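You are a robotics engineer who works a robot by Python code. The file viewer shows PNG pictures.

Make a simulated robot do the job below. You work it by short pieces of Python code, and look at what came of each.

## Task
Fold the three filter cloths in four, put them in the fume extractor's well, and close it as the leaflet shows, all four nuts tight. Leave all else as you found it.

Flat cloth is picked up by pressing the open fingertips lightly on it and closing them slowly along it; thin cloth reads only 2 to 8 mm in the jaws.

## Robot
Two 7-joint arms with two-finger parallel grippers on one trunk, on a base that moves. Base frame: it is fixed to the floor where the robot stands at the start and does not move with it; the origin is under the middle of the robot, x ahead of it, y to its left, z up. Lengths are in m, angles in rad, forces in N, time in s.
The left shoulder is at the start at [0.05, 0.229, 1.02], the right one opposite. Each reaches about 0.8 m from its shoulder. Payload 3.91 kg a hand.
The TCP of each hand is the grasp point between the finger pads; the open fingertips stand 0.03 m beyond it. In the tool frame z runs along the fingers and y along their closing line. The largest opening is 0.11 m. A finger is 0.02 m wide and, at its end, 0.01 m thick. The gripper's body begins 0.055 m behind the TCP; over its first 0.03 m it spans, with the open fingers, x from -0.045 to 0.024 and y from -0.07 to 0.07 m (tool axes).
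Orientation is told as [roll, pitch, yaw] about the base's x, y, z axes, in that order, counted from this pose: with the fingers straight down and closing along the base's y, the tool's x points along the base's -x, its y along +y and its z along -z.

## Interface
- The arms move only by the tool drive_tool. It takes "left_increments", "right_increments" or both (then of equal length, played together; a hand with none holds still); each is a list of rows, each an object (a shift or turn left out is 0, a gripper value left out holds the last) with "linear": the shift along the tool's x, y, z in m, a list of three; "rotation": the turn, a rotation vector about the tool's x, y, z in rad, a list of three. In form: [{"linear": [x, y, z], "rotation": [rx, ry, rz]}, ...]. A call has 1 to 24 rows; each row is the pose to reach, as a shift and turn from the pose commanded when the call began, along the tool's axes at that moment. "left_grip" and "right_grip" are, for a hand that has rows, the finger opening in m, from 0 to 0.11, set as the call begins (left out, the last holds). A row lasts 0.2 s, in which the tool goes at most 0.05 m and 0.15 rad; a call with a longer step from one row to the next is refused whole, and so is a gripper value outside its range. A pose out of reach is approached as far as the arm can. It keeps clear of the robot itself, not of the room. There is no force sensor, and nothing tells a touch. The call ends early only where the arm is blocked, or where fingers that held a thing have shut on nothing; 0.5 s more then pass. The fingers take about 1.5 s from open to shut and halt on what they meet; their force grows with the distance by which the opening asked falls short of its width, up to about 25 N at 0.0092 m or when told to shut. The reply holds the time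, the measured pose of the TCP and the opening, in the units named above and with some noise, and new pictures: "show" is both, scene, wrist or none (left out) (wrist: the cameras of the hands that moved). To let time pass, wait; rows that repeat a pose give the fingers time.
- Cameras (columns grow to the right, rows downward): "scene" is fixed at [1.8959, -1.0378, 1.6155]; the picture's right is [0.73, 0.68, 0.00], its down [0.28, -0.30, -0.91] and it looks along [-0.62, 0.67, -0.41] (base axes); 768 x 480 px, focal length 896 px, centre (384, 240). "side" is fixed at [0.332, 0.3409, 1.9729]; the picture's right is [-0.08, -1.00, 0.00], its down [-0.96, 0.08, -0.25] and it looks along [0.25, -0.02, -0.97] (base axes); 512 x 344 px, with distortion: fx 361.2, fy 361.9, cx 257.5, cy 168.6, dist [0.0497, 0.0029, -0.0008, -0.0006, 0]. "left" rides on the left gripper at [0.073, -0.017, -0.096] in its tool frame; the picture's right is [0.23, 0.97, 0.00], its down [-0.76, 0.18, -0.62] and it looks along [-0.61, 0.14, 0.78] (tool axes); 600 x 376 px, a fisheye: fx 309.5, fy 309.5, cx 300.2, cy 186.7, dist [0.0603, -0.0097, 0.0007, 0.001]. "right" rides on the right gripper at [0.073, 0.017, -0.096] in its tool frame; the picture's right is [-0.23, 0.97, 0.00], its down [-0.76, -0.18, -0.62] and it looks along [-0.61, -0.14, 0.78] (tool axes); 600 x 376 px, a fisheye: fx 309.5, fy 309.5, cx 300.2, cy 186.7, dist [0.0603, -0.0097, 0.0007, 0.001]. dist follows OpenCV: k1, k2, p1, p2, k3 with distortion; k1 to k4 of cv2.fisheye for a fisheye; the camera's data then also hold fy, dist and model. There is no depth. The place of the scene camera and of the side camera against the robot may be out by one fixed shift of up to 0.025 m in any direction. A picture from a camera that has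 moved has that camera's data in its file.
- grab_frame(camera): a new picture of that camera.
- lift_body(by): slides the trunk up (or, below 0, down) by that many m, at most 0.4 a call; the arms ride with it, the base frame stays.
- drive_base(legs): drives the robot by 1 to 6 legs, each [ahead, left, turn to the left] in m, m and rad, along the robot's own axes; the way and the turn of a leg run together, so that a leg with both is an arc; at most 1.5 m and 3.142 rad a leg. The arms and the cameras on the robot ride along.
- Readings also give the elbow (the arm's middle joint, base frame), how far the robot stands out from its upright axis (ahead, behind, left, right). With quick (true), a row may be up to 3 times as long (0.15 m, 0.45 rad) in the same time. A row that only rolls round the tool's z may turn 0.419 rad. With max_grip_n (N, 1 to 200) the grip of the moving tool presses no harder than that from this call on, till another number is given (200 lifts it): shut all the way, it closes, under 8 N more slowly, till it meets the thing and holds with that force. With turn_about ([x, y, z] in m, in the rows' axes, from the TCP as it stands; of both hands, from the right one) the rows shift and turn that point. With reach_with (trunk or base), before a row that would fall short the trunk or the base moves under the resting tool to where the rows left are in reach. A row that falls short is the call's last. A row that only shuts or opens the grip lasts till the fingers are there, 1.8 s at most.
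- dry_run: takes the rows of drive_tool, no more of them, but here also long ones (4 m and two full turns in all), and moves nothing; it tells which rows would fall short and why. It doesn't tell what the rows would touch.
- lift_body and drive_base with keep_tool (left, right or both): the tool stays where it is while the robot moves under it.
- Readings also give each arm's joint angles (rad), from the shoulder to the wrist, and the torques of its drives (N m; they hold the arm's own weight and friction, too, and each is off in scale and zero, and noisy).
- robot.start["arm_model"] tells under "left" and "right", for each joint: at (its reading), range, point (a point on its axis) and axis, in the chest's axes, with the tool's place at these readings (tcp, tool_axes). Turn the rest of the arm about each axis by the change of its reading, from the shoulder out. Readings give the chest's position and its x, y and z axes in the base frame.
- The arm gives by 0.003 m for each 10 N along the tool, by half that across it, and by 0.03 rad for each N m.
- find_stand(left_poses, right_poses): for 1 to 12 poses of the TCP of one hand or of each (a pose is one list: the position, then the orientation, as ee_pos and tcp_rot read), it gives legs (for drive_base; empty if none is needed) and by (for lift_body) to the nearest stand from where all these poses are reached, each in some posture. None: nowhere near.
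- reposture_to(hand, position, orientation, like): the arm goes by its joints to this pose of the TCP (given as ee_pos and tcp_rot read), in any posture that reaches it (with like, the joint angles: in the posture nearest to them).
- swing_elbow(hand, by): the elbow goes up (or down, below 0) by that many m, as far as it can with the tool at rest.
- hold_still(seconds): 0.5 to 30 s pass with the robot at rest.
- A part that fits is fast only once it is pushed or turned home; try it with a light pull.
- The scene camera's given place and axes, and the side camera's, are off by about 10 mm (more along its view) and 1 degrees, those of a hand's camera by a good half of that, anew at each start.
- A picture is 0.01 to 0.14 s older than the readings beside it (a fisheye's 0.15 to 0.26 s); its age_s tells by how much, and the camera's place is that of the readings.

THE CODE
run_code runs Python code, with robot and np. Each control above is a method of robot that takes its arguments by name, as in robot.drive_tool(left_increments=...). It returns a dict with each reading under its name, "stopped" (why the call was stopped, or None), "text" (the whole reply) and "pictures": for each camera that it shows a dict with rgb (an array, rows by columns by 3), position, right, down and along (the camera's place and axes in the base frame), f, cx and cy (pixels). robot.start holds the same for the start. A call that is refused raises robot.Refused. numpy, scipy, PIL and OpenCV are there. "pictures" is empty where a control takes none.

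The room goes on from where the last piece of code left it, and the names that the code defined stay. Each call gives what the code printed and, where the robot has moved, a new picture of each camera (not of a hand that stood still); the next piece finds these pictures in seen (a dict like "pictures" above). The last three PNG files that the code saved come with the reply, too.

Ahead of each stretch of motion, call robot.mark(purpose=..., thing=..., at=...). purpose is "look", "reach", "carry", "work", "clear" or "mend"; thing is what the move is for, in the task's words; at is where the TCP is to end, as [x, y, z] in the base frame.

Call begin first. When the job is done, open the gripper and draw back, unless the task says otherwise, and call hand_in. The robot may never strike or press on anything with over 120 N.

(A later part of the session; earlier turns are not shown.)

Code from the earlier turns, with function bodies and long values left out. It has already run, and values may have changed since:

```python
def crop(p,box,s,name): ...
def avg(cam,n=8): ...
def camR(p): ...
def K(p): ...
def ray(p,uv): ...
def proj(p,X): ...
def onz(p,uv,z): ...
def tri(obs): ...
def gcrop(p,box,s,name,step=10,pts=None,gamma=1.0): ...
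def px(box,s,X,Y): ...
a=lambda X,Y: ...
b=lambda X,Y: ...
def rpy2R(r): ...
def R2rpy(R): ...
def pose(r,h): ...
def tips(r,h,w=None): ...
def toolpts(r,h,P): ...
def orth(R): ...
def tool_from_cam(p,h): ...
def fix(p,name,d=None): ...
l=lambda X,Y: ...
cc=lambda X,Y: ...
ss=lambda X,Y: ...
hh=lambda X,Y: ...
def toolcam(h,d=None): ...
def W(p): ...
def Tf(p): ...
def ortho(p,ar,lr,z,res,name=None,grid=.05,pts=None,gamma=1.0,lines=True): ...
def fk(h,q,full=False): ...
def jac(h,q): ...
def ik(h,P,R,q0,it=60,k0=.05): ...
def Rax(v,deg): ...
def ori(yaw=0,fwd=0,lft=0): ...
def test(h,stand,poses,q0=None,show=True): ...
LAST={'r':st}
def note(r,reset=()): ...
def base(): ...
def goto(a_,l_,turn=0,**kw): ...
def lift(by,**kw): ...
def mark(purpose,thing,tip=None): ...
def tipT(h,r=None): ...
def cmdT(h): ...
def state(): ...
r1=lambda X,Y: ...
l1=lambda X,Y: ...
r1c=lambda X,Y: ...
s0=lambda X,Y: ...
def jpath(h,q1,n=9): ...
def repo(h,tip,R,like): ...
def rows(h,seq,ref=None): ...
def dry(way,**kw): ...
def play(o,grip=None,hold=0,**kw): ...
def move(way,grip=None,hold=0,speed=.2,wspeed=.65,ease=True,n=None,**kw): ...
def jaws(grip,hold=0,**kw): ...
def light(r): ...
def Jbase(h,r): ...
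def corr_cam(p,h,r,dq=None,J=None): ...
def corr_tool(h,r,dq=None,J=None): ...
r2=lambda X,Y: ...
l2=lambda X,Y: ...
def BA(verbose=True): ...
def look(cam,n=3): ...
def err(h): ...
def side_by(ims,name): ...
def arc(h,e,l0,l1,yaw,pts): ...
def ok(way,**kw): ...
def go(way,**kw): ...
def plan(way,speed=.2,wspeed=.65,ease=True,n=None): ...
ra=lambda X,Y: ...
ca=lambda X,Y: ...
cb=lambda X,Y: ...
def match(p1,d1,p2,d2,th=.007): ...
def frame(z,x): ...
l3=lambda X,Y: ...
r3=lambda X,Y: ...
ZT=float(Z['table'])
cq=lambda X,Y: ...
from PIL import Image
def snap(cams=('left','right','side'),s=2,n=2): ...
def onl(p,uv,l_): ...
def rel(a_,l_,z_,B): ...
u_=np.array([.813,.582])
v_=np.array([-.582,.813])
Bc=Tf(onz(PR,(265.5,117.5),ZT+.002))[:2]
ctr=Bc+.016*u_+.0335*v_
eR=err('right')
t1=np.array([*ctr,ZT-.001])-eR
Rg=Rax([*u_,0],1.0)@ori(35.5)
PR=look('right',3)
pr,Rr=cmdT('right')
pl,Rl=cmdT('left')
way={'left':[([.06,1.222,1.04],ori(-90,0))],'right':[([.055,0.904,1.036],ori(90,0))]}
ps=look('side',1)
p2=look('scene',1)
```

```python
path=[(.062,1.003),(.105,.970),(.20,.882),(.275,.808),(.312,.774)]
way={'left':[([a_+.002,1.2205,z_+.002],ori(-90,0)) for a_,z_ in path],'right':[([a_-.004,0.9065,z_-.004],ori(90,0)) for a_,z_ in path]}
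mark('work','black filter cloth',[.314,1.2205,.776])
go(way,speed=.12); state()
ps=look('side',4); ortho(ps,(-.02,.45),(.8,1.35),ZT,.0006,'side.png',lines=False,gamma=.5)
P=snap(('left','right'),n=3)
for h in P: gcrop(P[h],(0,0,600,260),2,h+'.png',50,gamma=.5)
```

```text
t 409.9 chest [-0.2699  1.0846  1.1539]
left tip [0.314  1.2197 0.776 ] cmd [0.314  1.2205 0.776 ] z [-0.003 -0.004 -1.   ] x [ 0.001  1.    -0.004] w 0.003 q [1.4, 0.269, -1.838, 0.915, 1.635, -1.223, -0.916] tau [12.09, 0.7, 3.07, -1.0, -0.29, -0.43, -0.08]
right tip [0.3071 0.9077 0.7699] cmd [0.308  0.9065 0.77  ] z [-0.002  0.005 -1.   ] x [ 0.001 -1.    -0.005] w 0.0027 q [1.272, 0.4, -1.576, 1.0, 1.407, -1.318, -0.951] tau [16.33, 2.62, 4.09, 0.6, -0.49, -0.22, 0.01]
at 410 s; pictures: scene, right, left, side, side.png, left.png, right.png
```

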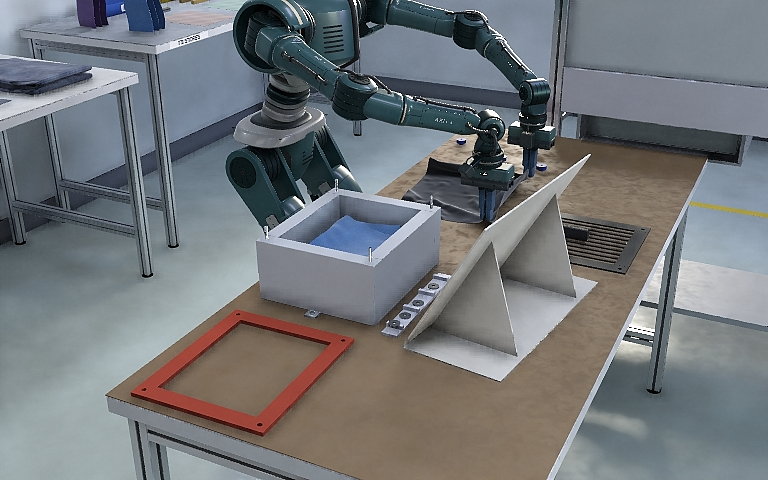

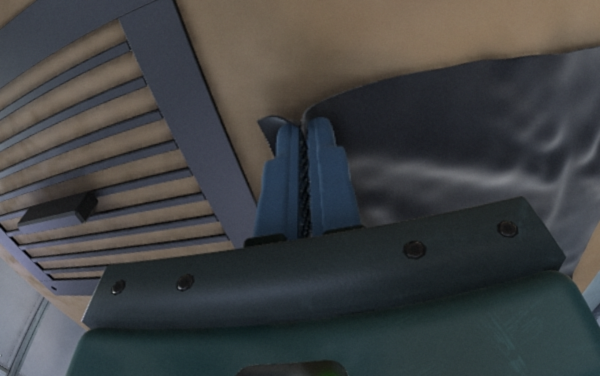

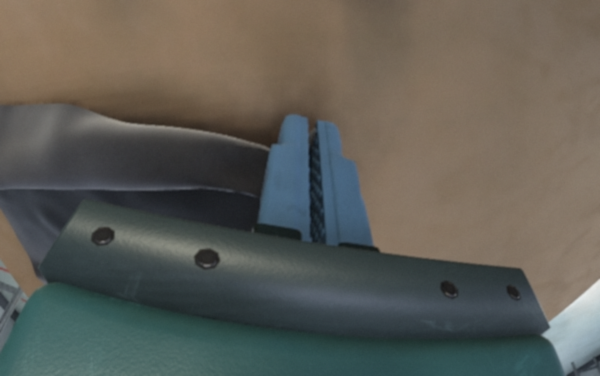

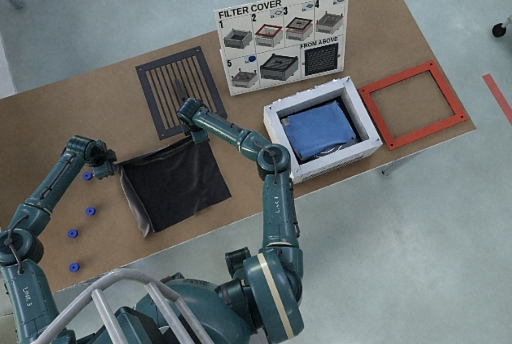

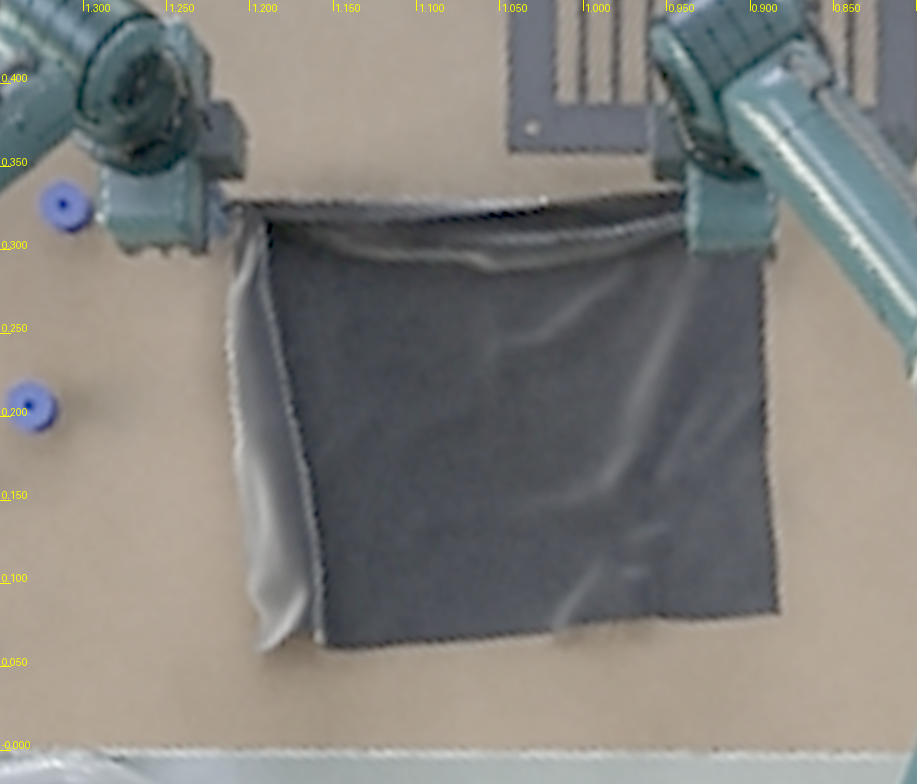

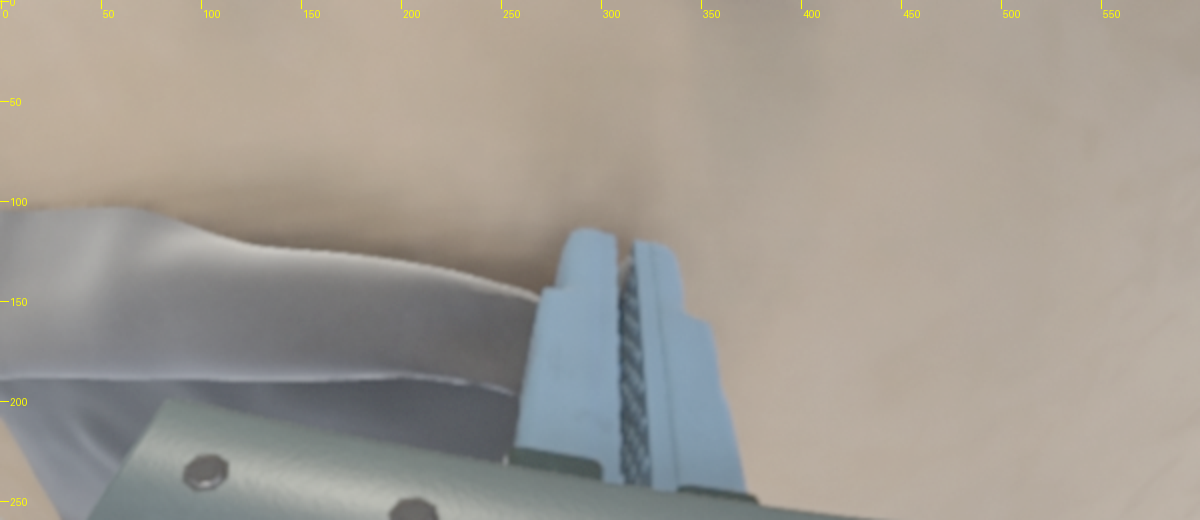

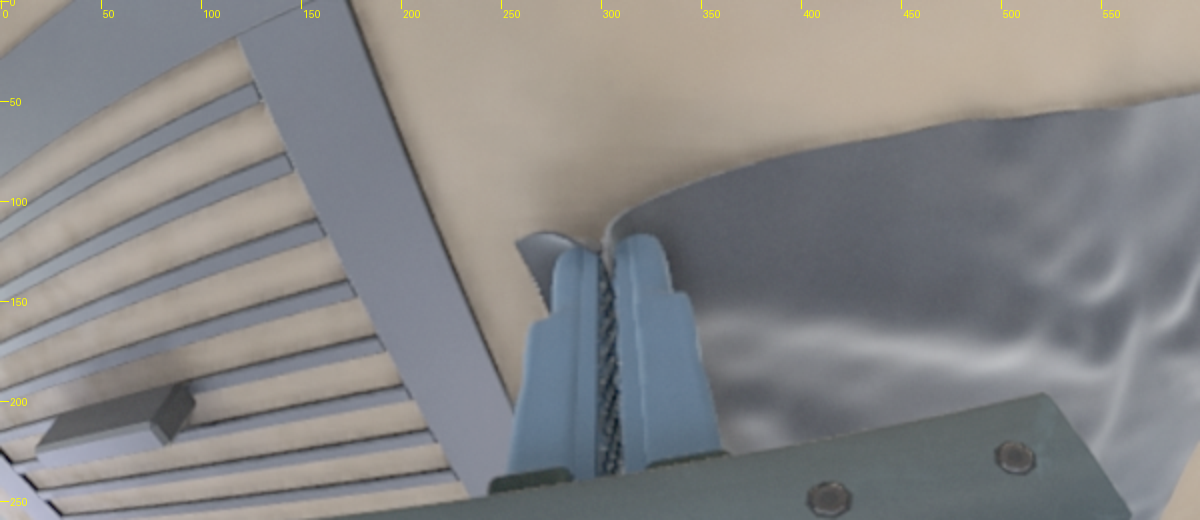

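```python
pr,Rr=cmdT('right'); pl,Rl=cmdT('left')
mark('clear','black filter cloth',pl+[.03,.02,.07])
jaws({'left':.03,'right':.03})
way={'left':[(pl+[.026,.004,0],Rl),(pl+[.03,.012,.05],Rl),([.27,1.255,.86],Rl)],'right':[(pr+[.024,-.002,.003],Rr),(pr+[.028,-.004,.05],Rr),([.25,.87,.85],Rr)]}
go(way,speed=[.07,.12,.18]); state()
ps=look('side',4); ortho(ps,(-.02,.45),(.8,1.35),ZT,.0006,'side.png',lines=False,gamma=.5)
P=snap(('left','right'),n=4)
ortho(P['left'],(.02,.42),(1.08,1.34),ZT+.002,.0004,'left.png',grid=.02,lines=False,gamma=.5)
ortho(P['right'],(.02,.42),(.82,1.08),ZT+.002,.0004,'right.png',grid=.02,lines=False,gamma=.5)
side_by(['left.png','right.png'],'o.png')
p2=look('scene',4); gcrop(p2,(390,130,570,240),6,'scene.png',20,gamma=.5)
Image.open('side.png').save('side.png')
```

```text
t 413.1 chest [-0.2697  1.0845  1.1537]
left tip [0.2698 1.2546 0.8601] cmd [0.27  1.255 0.86 ] z [ 0.004 -0.    -1.   ] x [0.002 1.    0.   ] w 0.03 q [1.604, 0.531, -1.864, 1.368, 1.655, -1.304, -0.749] tau [11.27, -1.02, 4.42, -0.63, 0.04, -0.18, -0.1]
right tip [0.25   0.8701 0.85  ] cmd [0.25 0.87 0.85] z [-0.002 -0.001 -1.   ] x [-0.001 -1.     0.001] w 0.0297 q [1.408, 0.693, -1.59, 1.478, 1.456, -1.438, -0.777] tau [13.96, 0.3, 6.06, 0.66, 0.1, -0.11, -0.06]
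at 413 s; pictures: scene, right, left, side, o.png, scene.png, side.png
```

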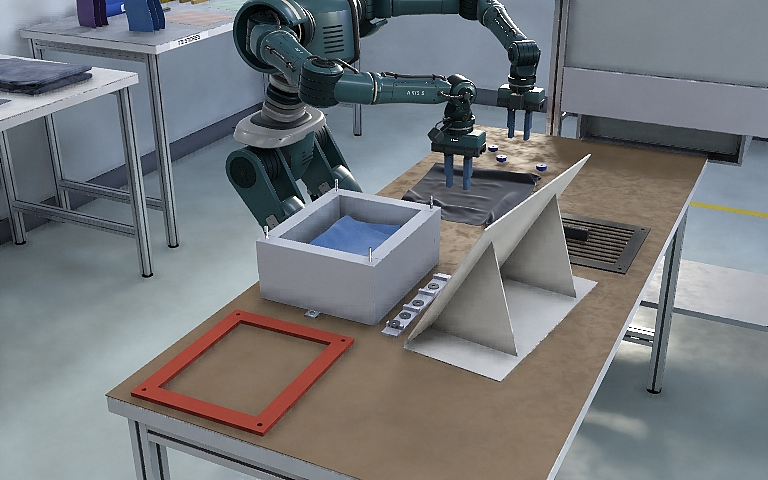

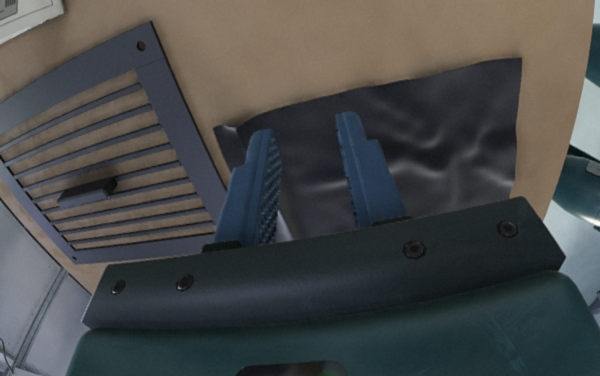

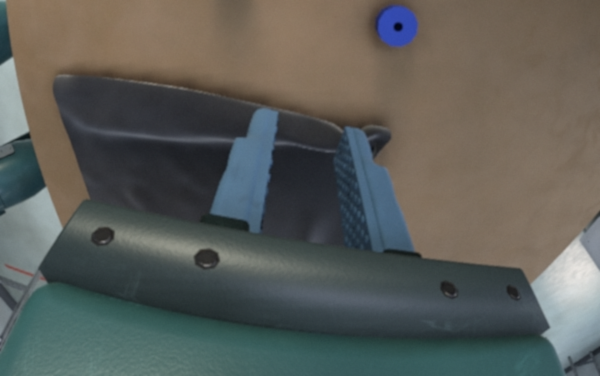

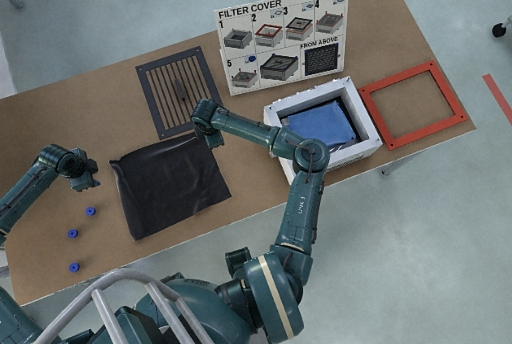

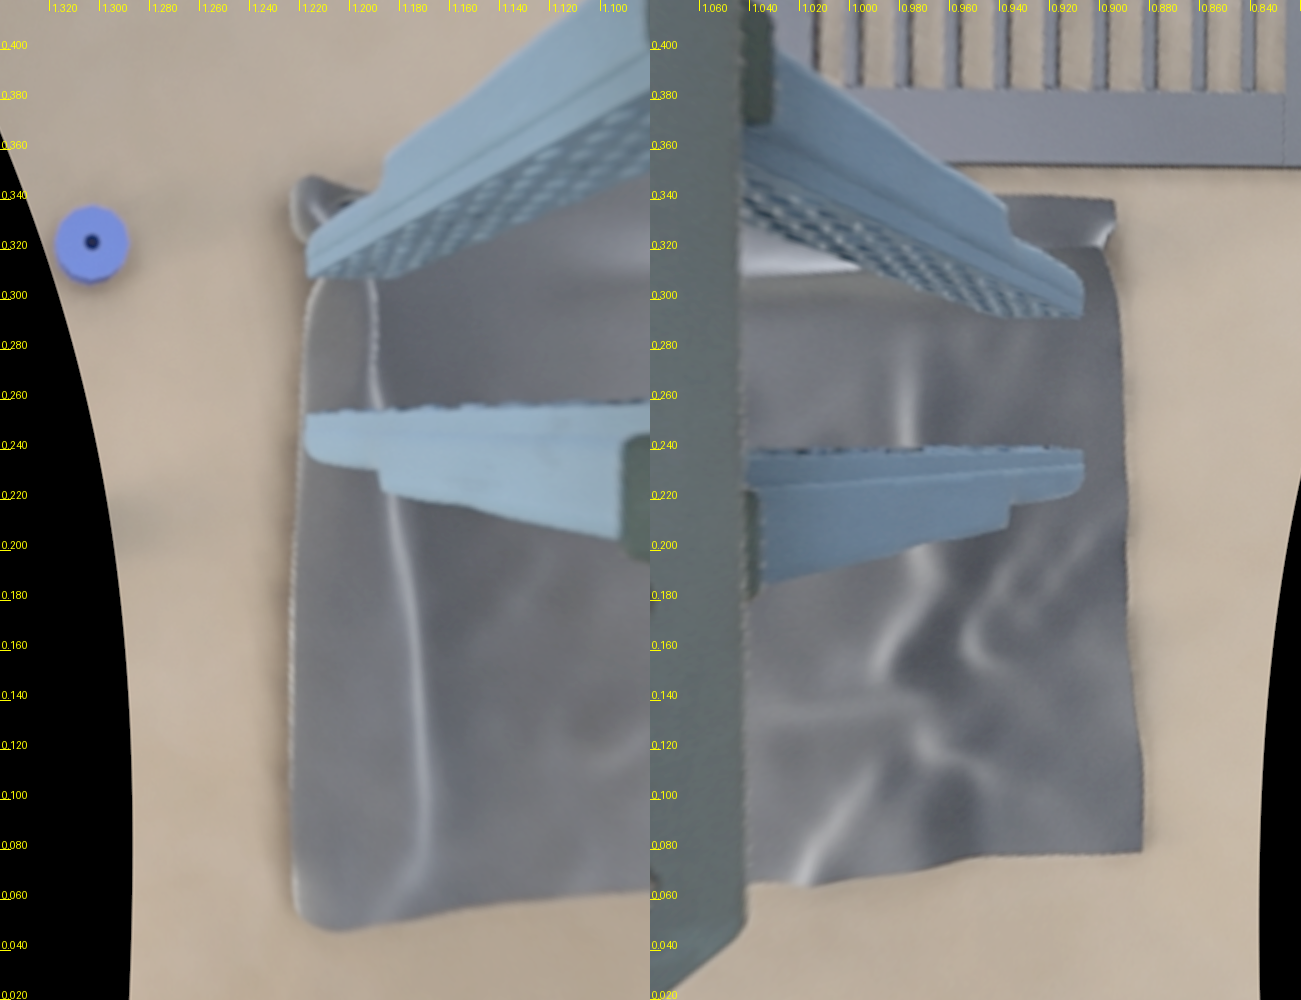

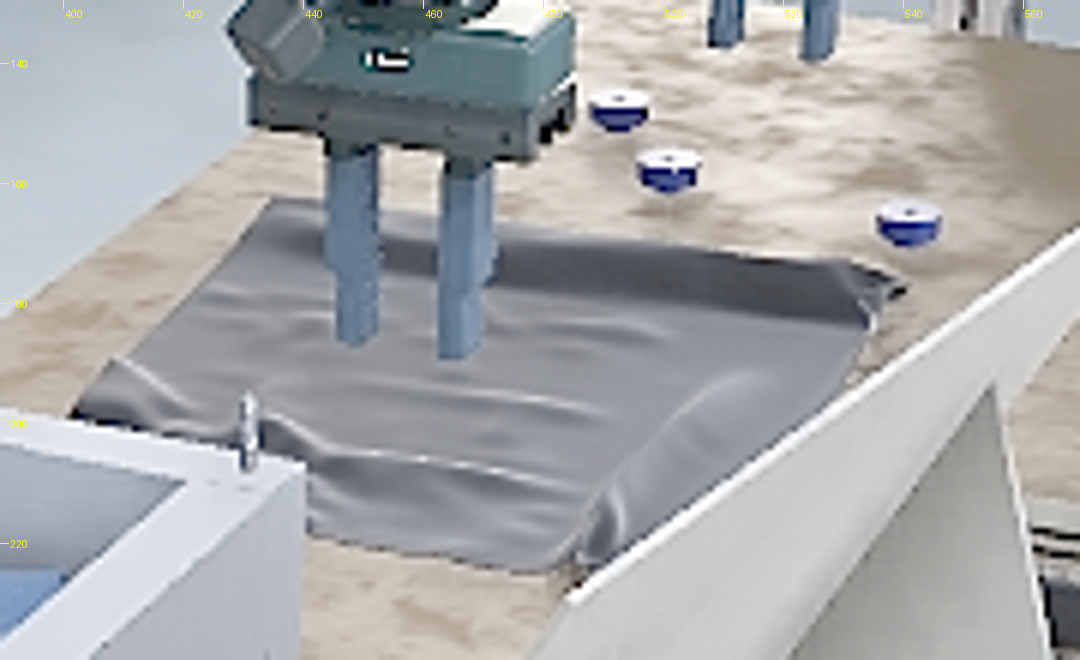

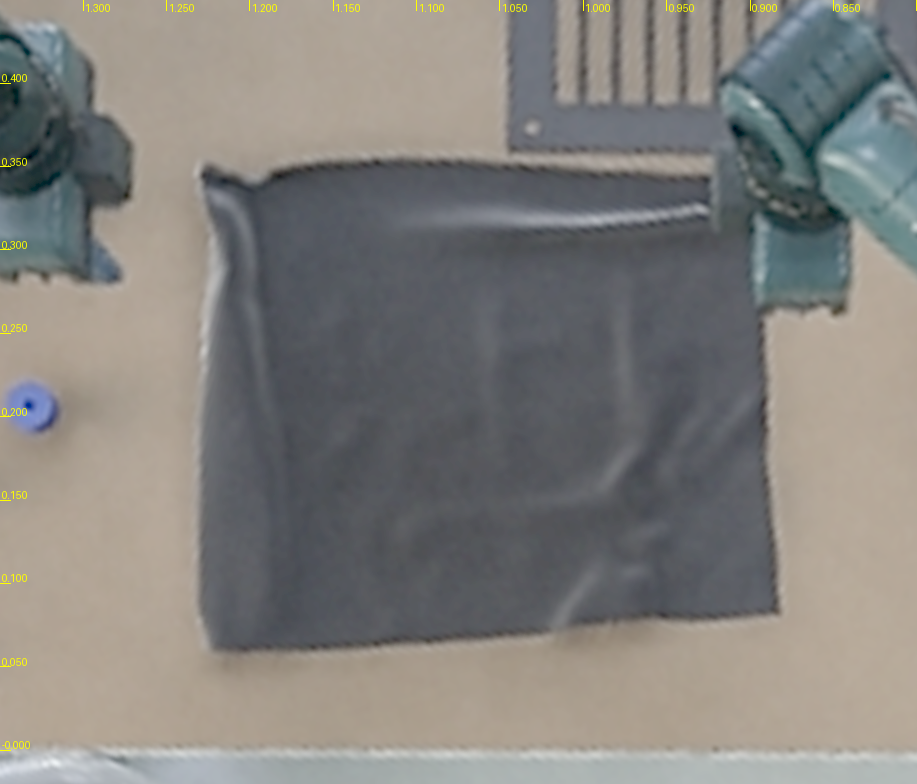

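```python
eL,eR=err('left'),err('right')
tR=np.array([.232,.908,ZT-.0008])-eR; tL=np.array([.20,1.160,ZT+.0005])-eL
mark('reach','black filter cloth',tR)
go({'left':[(tL+[0,0,.035],ori(-90)),(tL,ori(-90))],'right':[(tR+[0,0,.03],ori(90)),(tR,ori(90))]},grip={'left':.09,'right':.05},speed=[.12,.05]); state()
jaws({'right':.02}); jaws({'right':0}); state()
assert LAST['r']['right_gripper_width']>.002
mark('work','black filter cloth',tL+[0,-.06,0])
go({'left':[(tL+[0,-.01,0],ori(-90)),(tL+[0,-.06,0],ori(-90))],'right':[(tR+[0,-.008,.009],ori(90)),(tR+[0,-.06,.010],ori(90))]},speed=.05); state()
ps=look('side',4); ortho(ps,(-.02,.45),(.75,1.3),ZT,.0006,'side.png',lines=False,gamma=.5)
P=snap(('left','right'),n=4)
for h in P: gcrop(P[h],(0,0,600,260),2,h+'.png',50,gamma=.5)
```

```text
t 415.5 chest [-0.2707  1.0844  1.1538]
left tip [0.2005 1.162  0.7639] cmd [0.2013 1.1616 0.7625] z [ 0.004  0.001 -1.   ] x [0.    1.    0.001] w 0.0903 q [1.44, 0.358, -1.939, 1.478, 1.475, -1.15, -0.407] tau [10.09, -0.23, 3.8, 0.2, 0.03, 0.02, -0.06]
right tip [0.2273 0.9066 0.7575] cmd [0.2272 0.9066 0.7543] z [-0.002 -0.003 -1.   ] x [-0.001 -1.     0.003] w 0.0498 q [1.241, 0.6, -1.639, 1.443, 1.326, -1.292, -0.684] tau [11.36, 0.34, 4.28, 0.88, -0.05, 0.27, -0.05]
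t 421.9 chest [-0.2705  1.0846  1.1536]
left tip [0.2004 1.1621 0.7639] cmd [0.2013 1.1616 0.7625] z [ 0.004  0.001 -1.   ] x [-0.001  1.     0.001] w 0.0903 q [1.44, 0.358, -1.939, 1.478, 1.475, -1.15, -0.405] tau [9.79, -0.52, 3.54, 0.16, 0.1, -0.13, -0.08]
right tip [0.228  0.9077 0.7573] cmd [0.2272 0.9066 0.7543] z [ 0.004 -0.    -1.   ] x [-0.002 -1.    -0.   ] w 0.0039 q [1.239, 0.6, -1.637, 1.445, 1.321, -1.286, -0.679] tau [11.23, 1.66, 3.71, 1.02, -0.06, -0.17, -0.02]
t 423.9 chest [-0.2703  1.0845  1.1528]
left tip [0.2009 1.1025 0.7638] cmd [0.2013 1.1016 0.7625] z [ 0.004  0.005 -1.   ] x [-0.001  1.     0.005] w 0.09 q [1.426, 0.185, -1.923, 1.354, 1.501, -1.178, -0.358] tau [9.93, -2.58, 3.97, -0.04, 0.07, 0.53, -0.03]
right tip [0.2266 0.8467 0.7648] cmd [0.2272 0.8466 0.7643] z [-0.002  0.    -1.   ] x [-0.003 -1.     0.   ] w 0.003 q [1.26, 0.742, -1.644, 1.478, 1.363, -1.272, -0.794] tau [13.97, 1.93, 5.81, 1.56, -0.06, -0.12, 0.02]
at 424 s; pictures: scene, right, left, side, side.png, left.png, right.png
```

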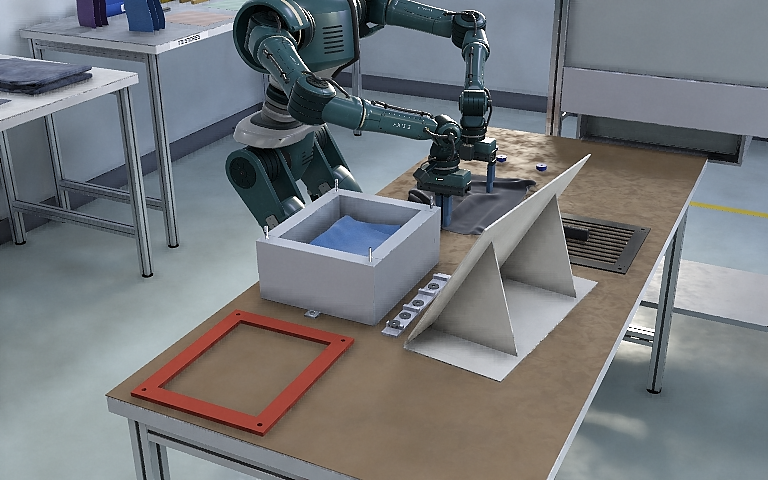

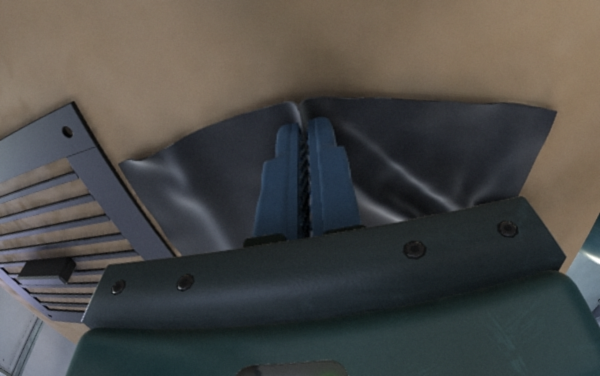

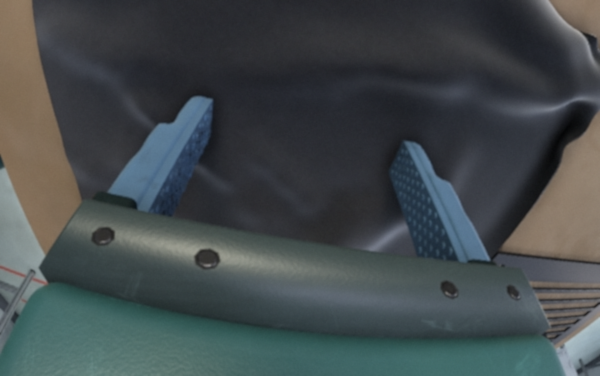

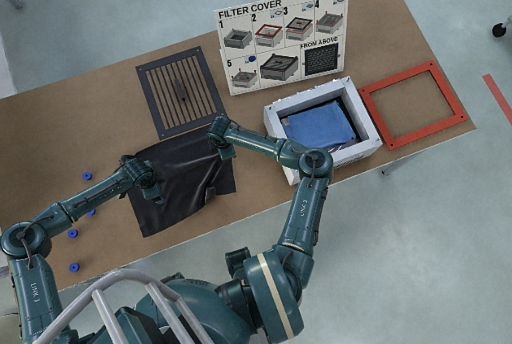

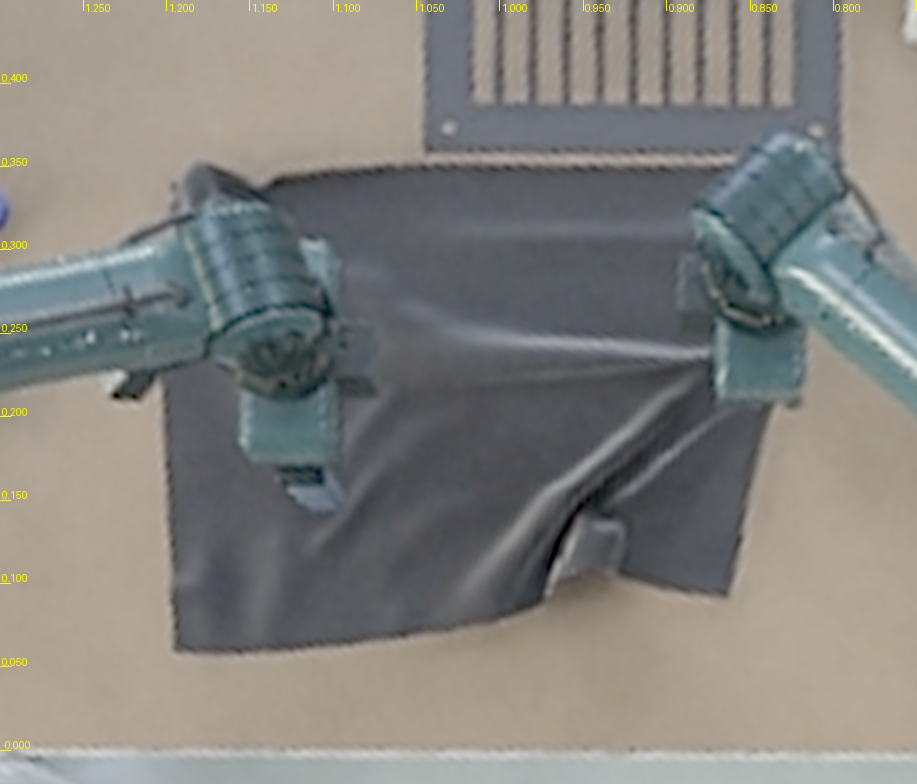

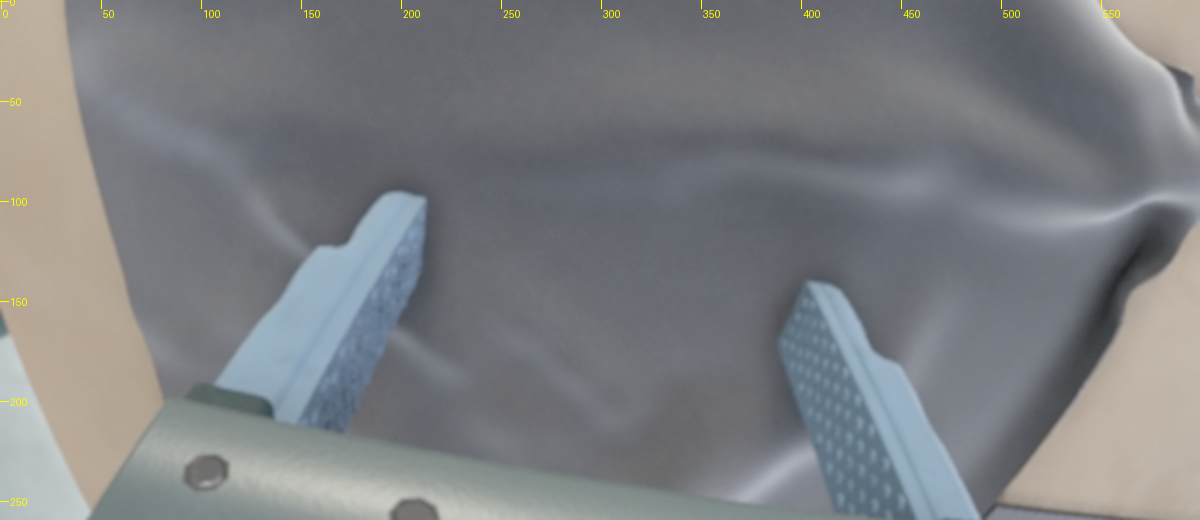

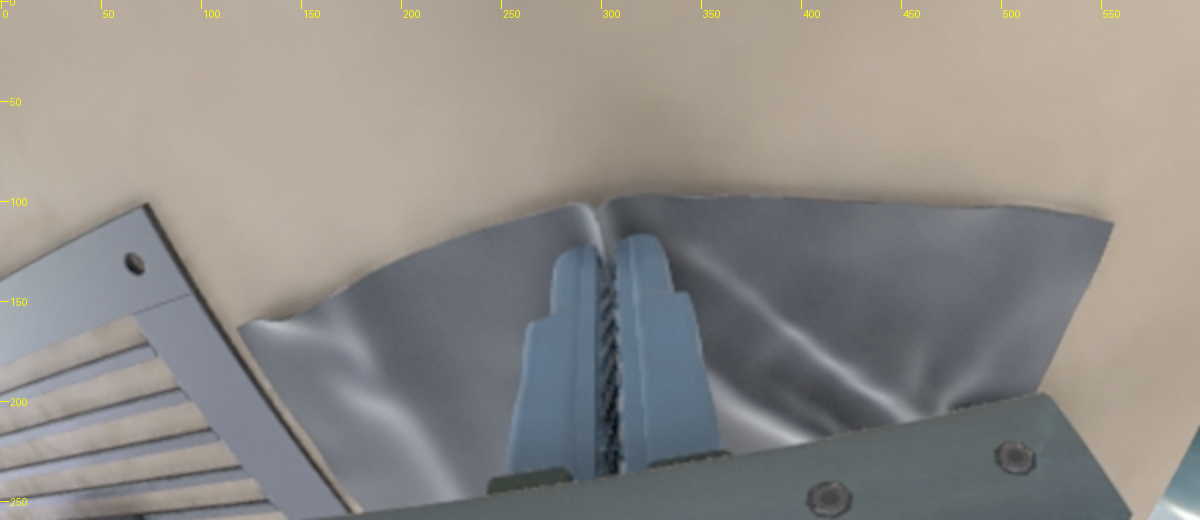

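```python
pl,Rl=cmdT('left')
mark('reach','black filter cloth',[.213,1.186,.80])
go({'left':[(pl+[0,.003,.025],Rl),([.208,1.15,.805],Rl),([.213,1.187,.80],Rl)]},grip={'left':.09},speed=.14); state()
P=snap(('left',),n=6); gcrop(P['left'],(0,0,600,260),2,'left.png',50,gamma=.5)
ortho(P['left'],(.02,.40),(1.08,1.28),ZT+.002,.0004,'o.png',grid=.02,lines=False,gamma=.5)
```

```text
t 425.6 chest [-0.2697  1.0843  1.1495]
left tip [0.2128 1.1871 0.8002] cmd [0.213 1.187 0.8  ] z [ 0.004  0.002 -1.   ] x [0.002 1.    0.002] w 0.0903 q [1.529, 0.435, -1.927, 1.529, 1.543, -1.196, -0.466] tau [11.03, -0.14, 4.47, -0.08, 0.01, -0.15, 0.02]
right tip [0.2268 0.8466 0.7643] cmd [0.2272 0.8466 0.7643] z [-0.002  0.    -1.   ] x [-0.003 -1.     0.   ] w 0.003 q [1.265, 0.745, -1.642, 1.484, 1.365, -1.278, -0.791] tau [13.74, 2.06, 5.89, 1.62, 0.05, -0.14, 0.0]
at 426 s; pictures: scene, left, side, left.png, o.png
```

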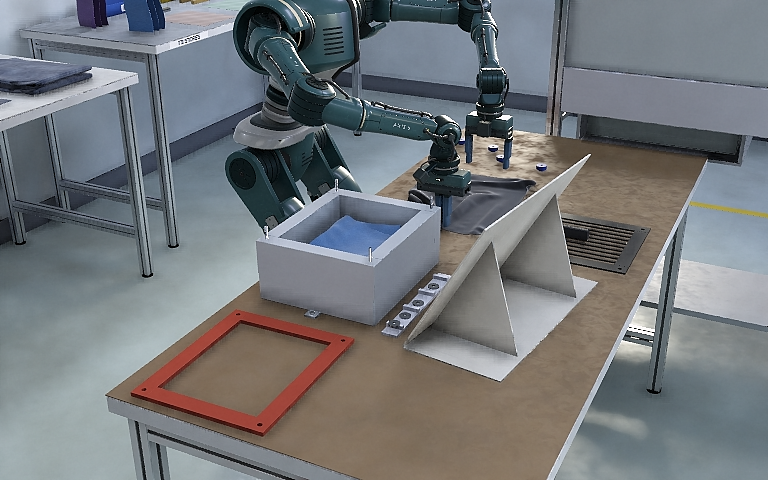

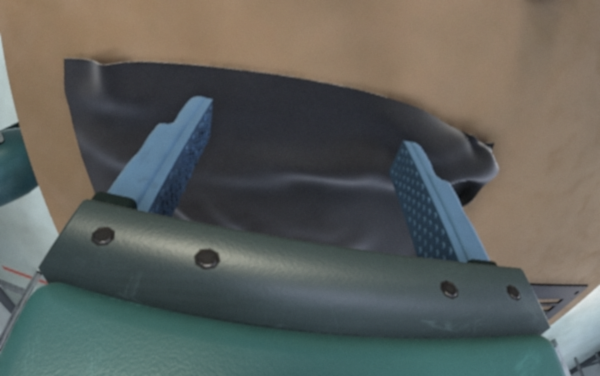

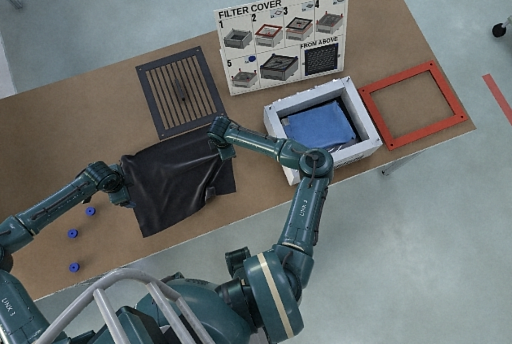

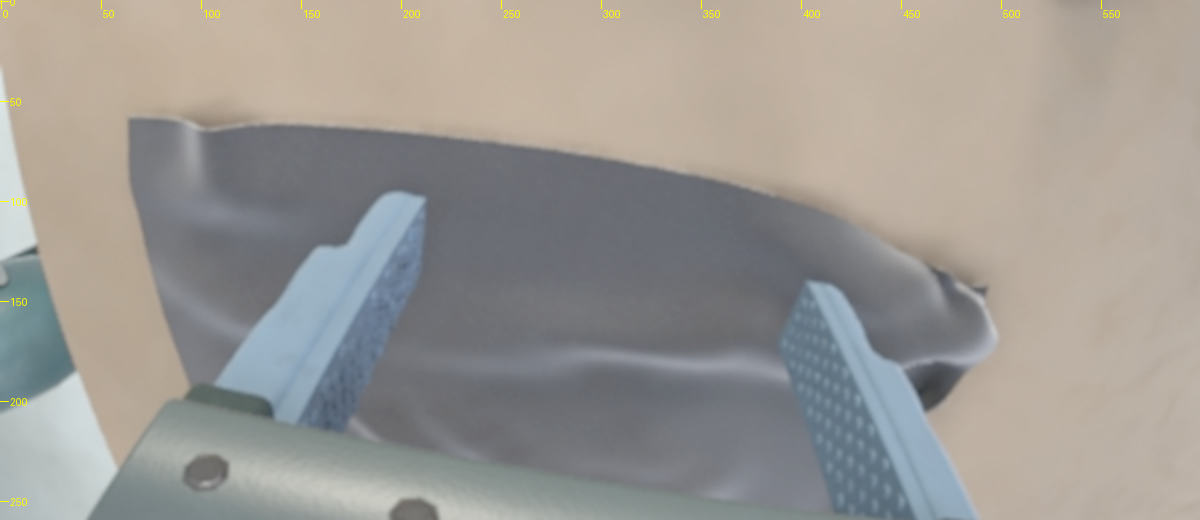

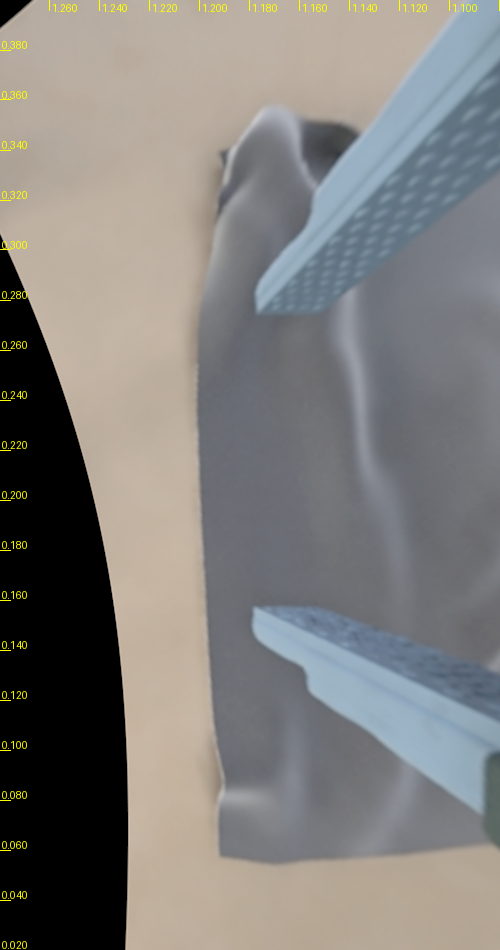

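```python
eL=err('left'); tL=np.array([.208,1.181,ZT-.0008])-eL
mark('reach','black filter cloth',tL)
go({'left':[(tL+[0,0,.015],ori(-90)),(tL,ori(-90))]},grip={'left':.05},speed=[.035,.04]); state()
jaws({'left':.02}); jaws({'left':0}); state()
assert LAST['r']['left_gripper_width']>.002
pr,Rr=cmdT('right'); pl,Rl=cmdT('left')
print(np.linalg.norm((pl+err('left'))-(pr+err('right'))))
ps=look('side',4); ortho(ps,(-.02,.45),(.75,1.3),ZT,.0006,'side.png',lines=False,gamma=.5)
P=snap(('left',),n=4); gcrop(P['left'],(0,0,600,260),2,'left.png',50,gamma=.5)
```

```text
t 427.3 chest [-0.2705  1.0847  1.1503]
left tip [0.2093 1.1822 0.7642] cmd [0.2099 1.1825 0.7609] z [ 0.002 -0.    -1.   ] x [0. 1. 0.] w 0.0501 q [1.452, 0.401, -1.943, 1.471, 1.496, -1.147, -0.463] tau [9.0, -1.23, 3.22, -0.26, -0.13, 0.34, -0.02]
right tip [0.2264 0.8468 0.7648] cmd [0.2272 0.8466 0.7643] z [ 0.  0. -1.] x [-0.003 -1.     0.   ] w 0.003 q [1.264, 0.744, -1.644, 1.482, 1.365, -1.276, -0.792] tau [13.3, 1.51, 5.73, 1.22, -0.05, 0.04, -0.03]
t 433.6 chest [-0.2706  1.0847  1.1501]
left tip [0.2084 1.1815 0.7642] cmd [0.2099 1.1825 0.7609] z [-0.003  0.002 -1.   ] x [0.002 1.    0.002] w 0.0033 q [1.452, 0.4, -1.941, 1.471, 1.499, -1.15, -0.466] tau [9.69, 0.04, 3.35, -1.09, -0.6, 0.7, -0.08]
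right tip [0.2263 0.8466 0.7647] cmd [0.2272 0.8466 0.7643] z [ 0.  0. -1.] x [-0.003 -1.     0.   ] w 0.003 q [1.264, 0.744, -1.644, 1.482, 1.365, -1.276, -0.792] tau [13.54, 1.66, 5.84, 1.29, -0.01, -0.04, -0.02]
0.3341723545195734
at 434 s; pictures: scene, left, side, side.png, left.png
```

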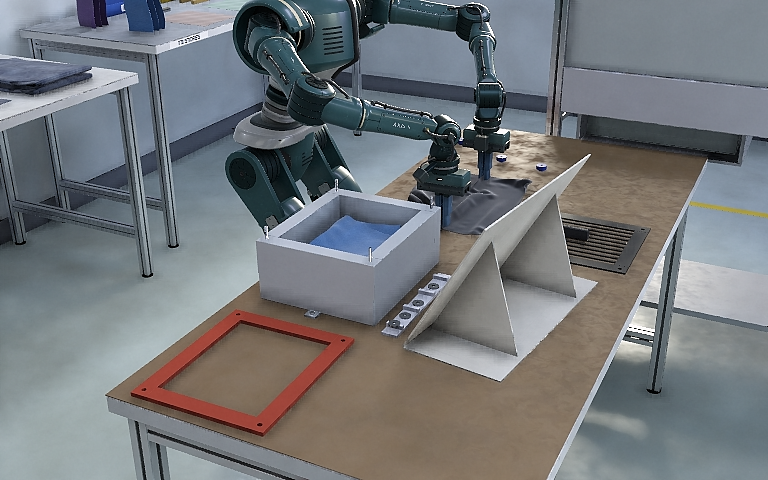

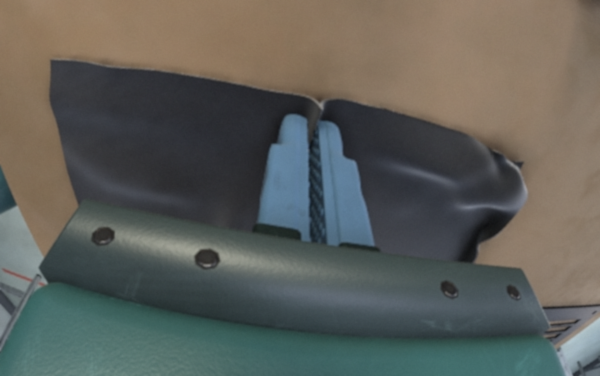

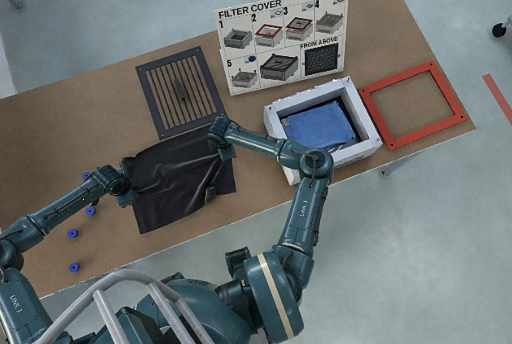

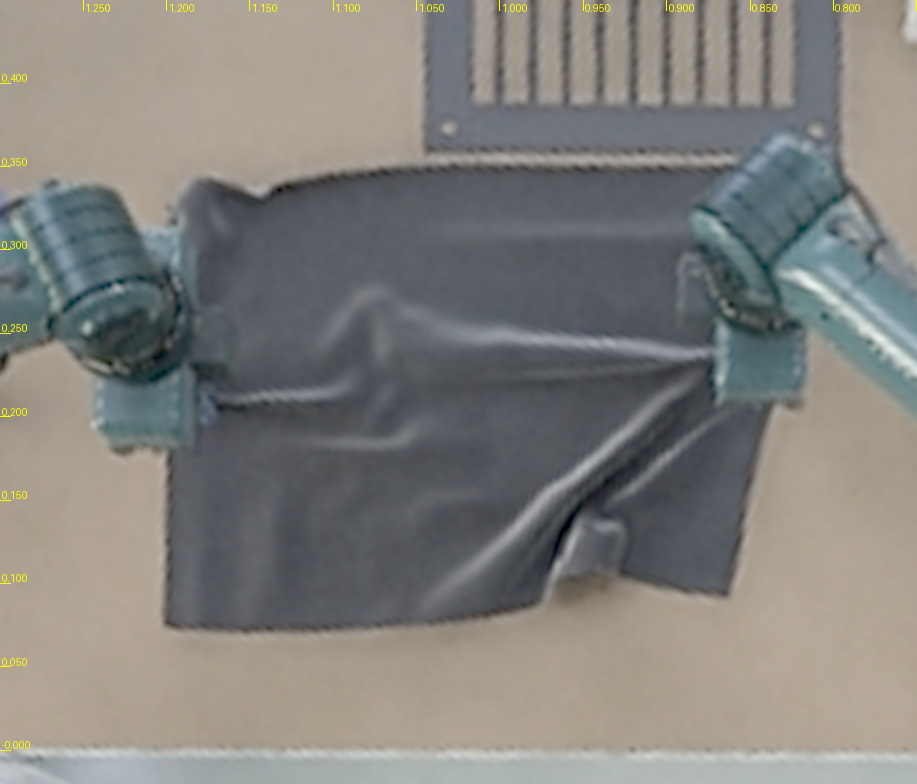

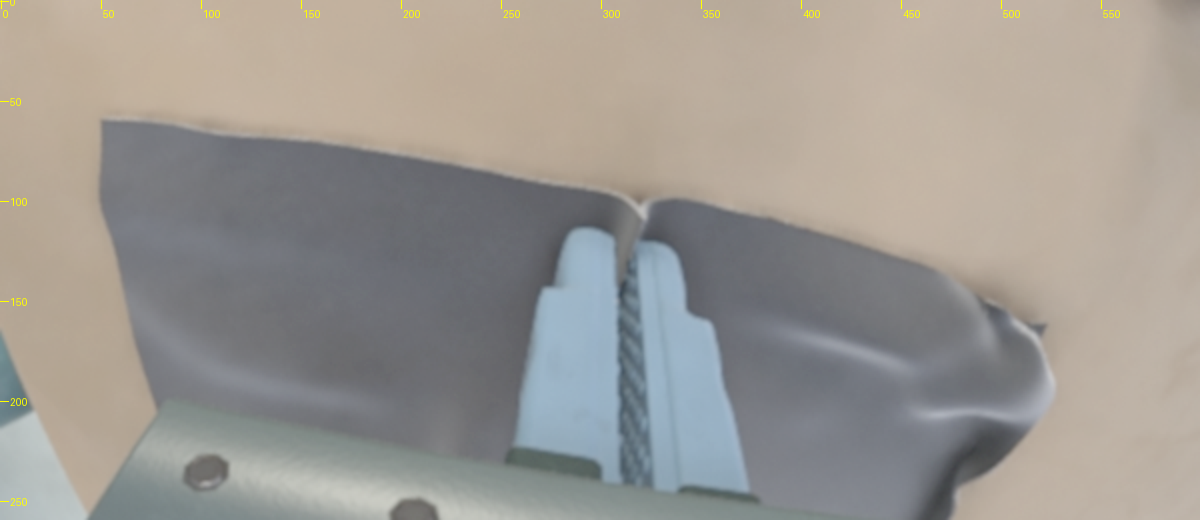

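```python
eL,eR=err('left'),err('right')
mark('work','black filter cloth',[.26,1.221,.93])
go({'left':[(pl+[.002,.002,.03],Rl),(np.array([.26,1.221,.93])-eL,Rl)],'right':[(pr+[0,0,.022],Rr),(np.array([.26,.879,.93])-eR,Rr)]},speed=.12); state()
P=snap(('left','right'),n=2)
for h in P: gcrop(P[h],(200,0,420,160),3,h+'.png',20,gamma=.5)
side_by(['left.png','right.png'],'o.png')
p2=look('scene',2); gcrop(p2,(400,80,560,230),6,'scene.png',20,gamma=.5)
ps=look('side',2); gcrop(ps,(60,100,260,220),5,'side.png',20,gamma=.5)
```

```text
t 435.9 chest [-0.2699  1.0845  1.1531]
left tip [0.2619 1.2225 0.9323] cmd [0.2621 1.2226 0.9319] z [-0.    -0.004 -1.   ] x [ 0.002  1.    -0.004] w 0.0027 q [1.71, 0.494, -1.787, 1.412, 1.719, -1.44, -0.679] tau [11.85, -0.68, 4.28, -0.69, -0.18, -0.18, -0.01]
right tip [0.2542 0.8782 0.9264] cmd [0.2543 0.8777 0.9256] z [-0.002 -0.002 -1.   ] x [-0.004 -1.     0.002] w 0.003 q [1.527, 0.682, -1.527, 1.492, 1.536, -1.587, -0.759] tau [14.49, 0.55, 6.15, 0.36, -0.12, -0.04, -0.01]
at 437 s; pictures: scene, right, left, side, o.png, scene.png, side.png
```

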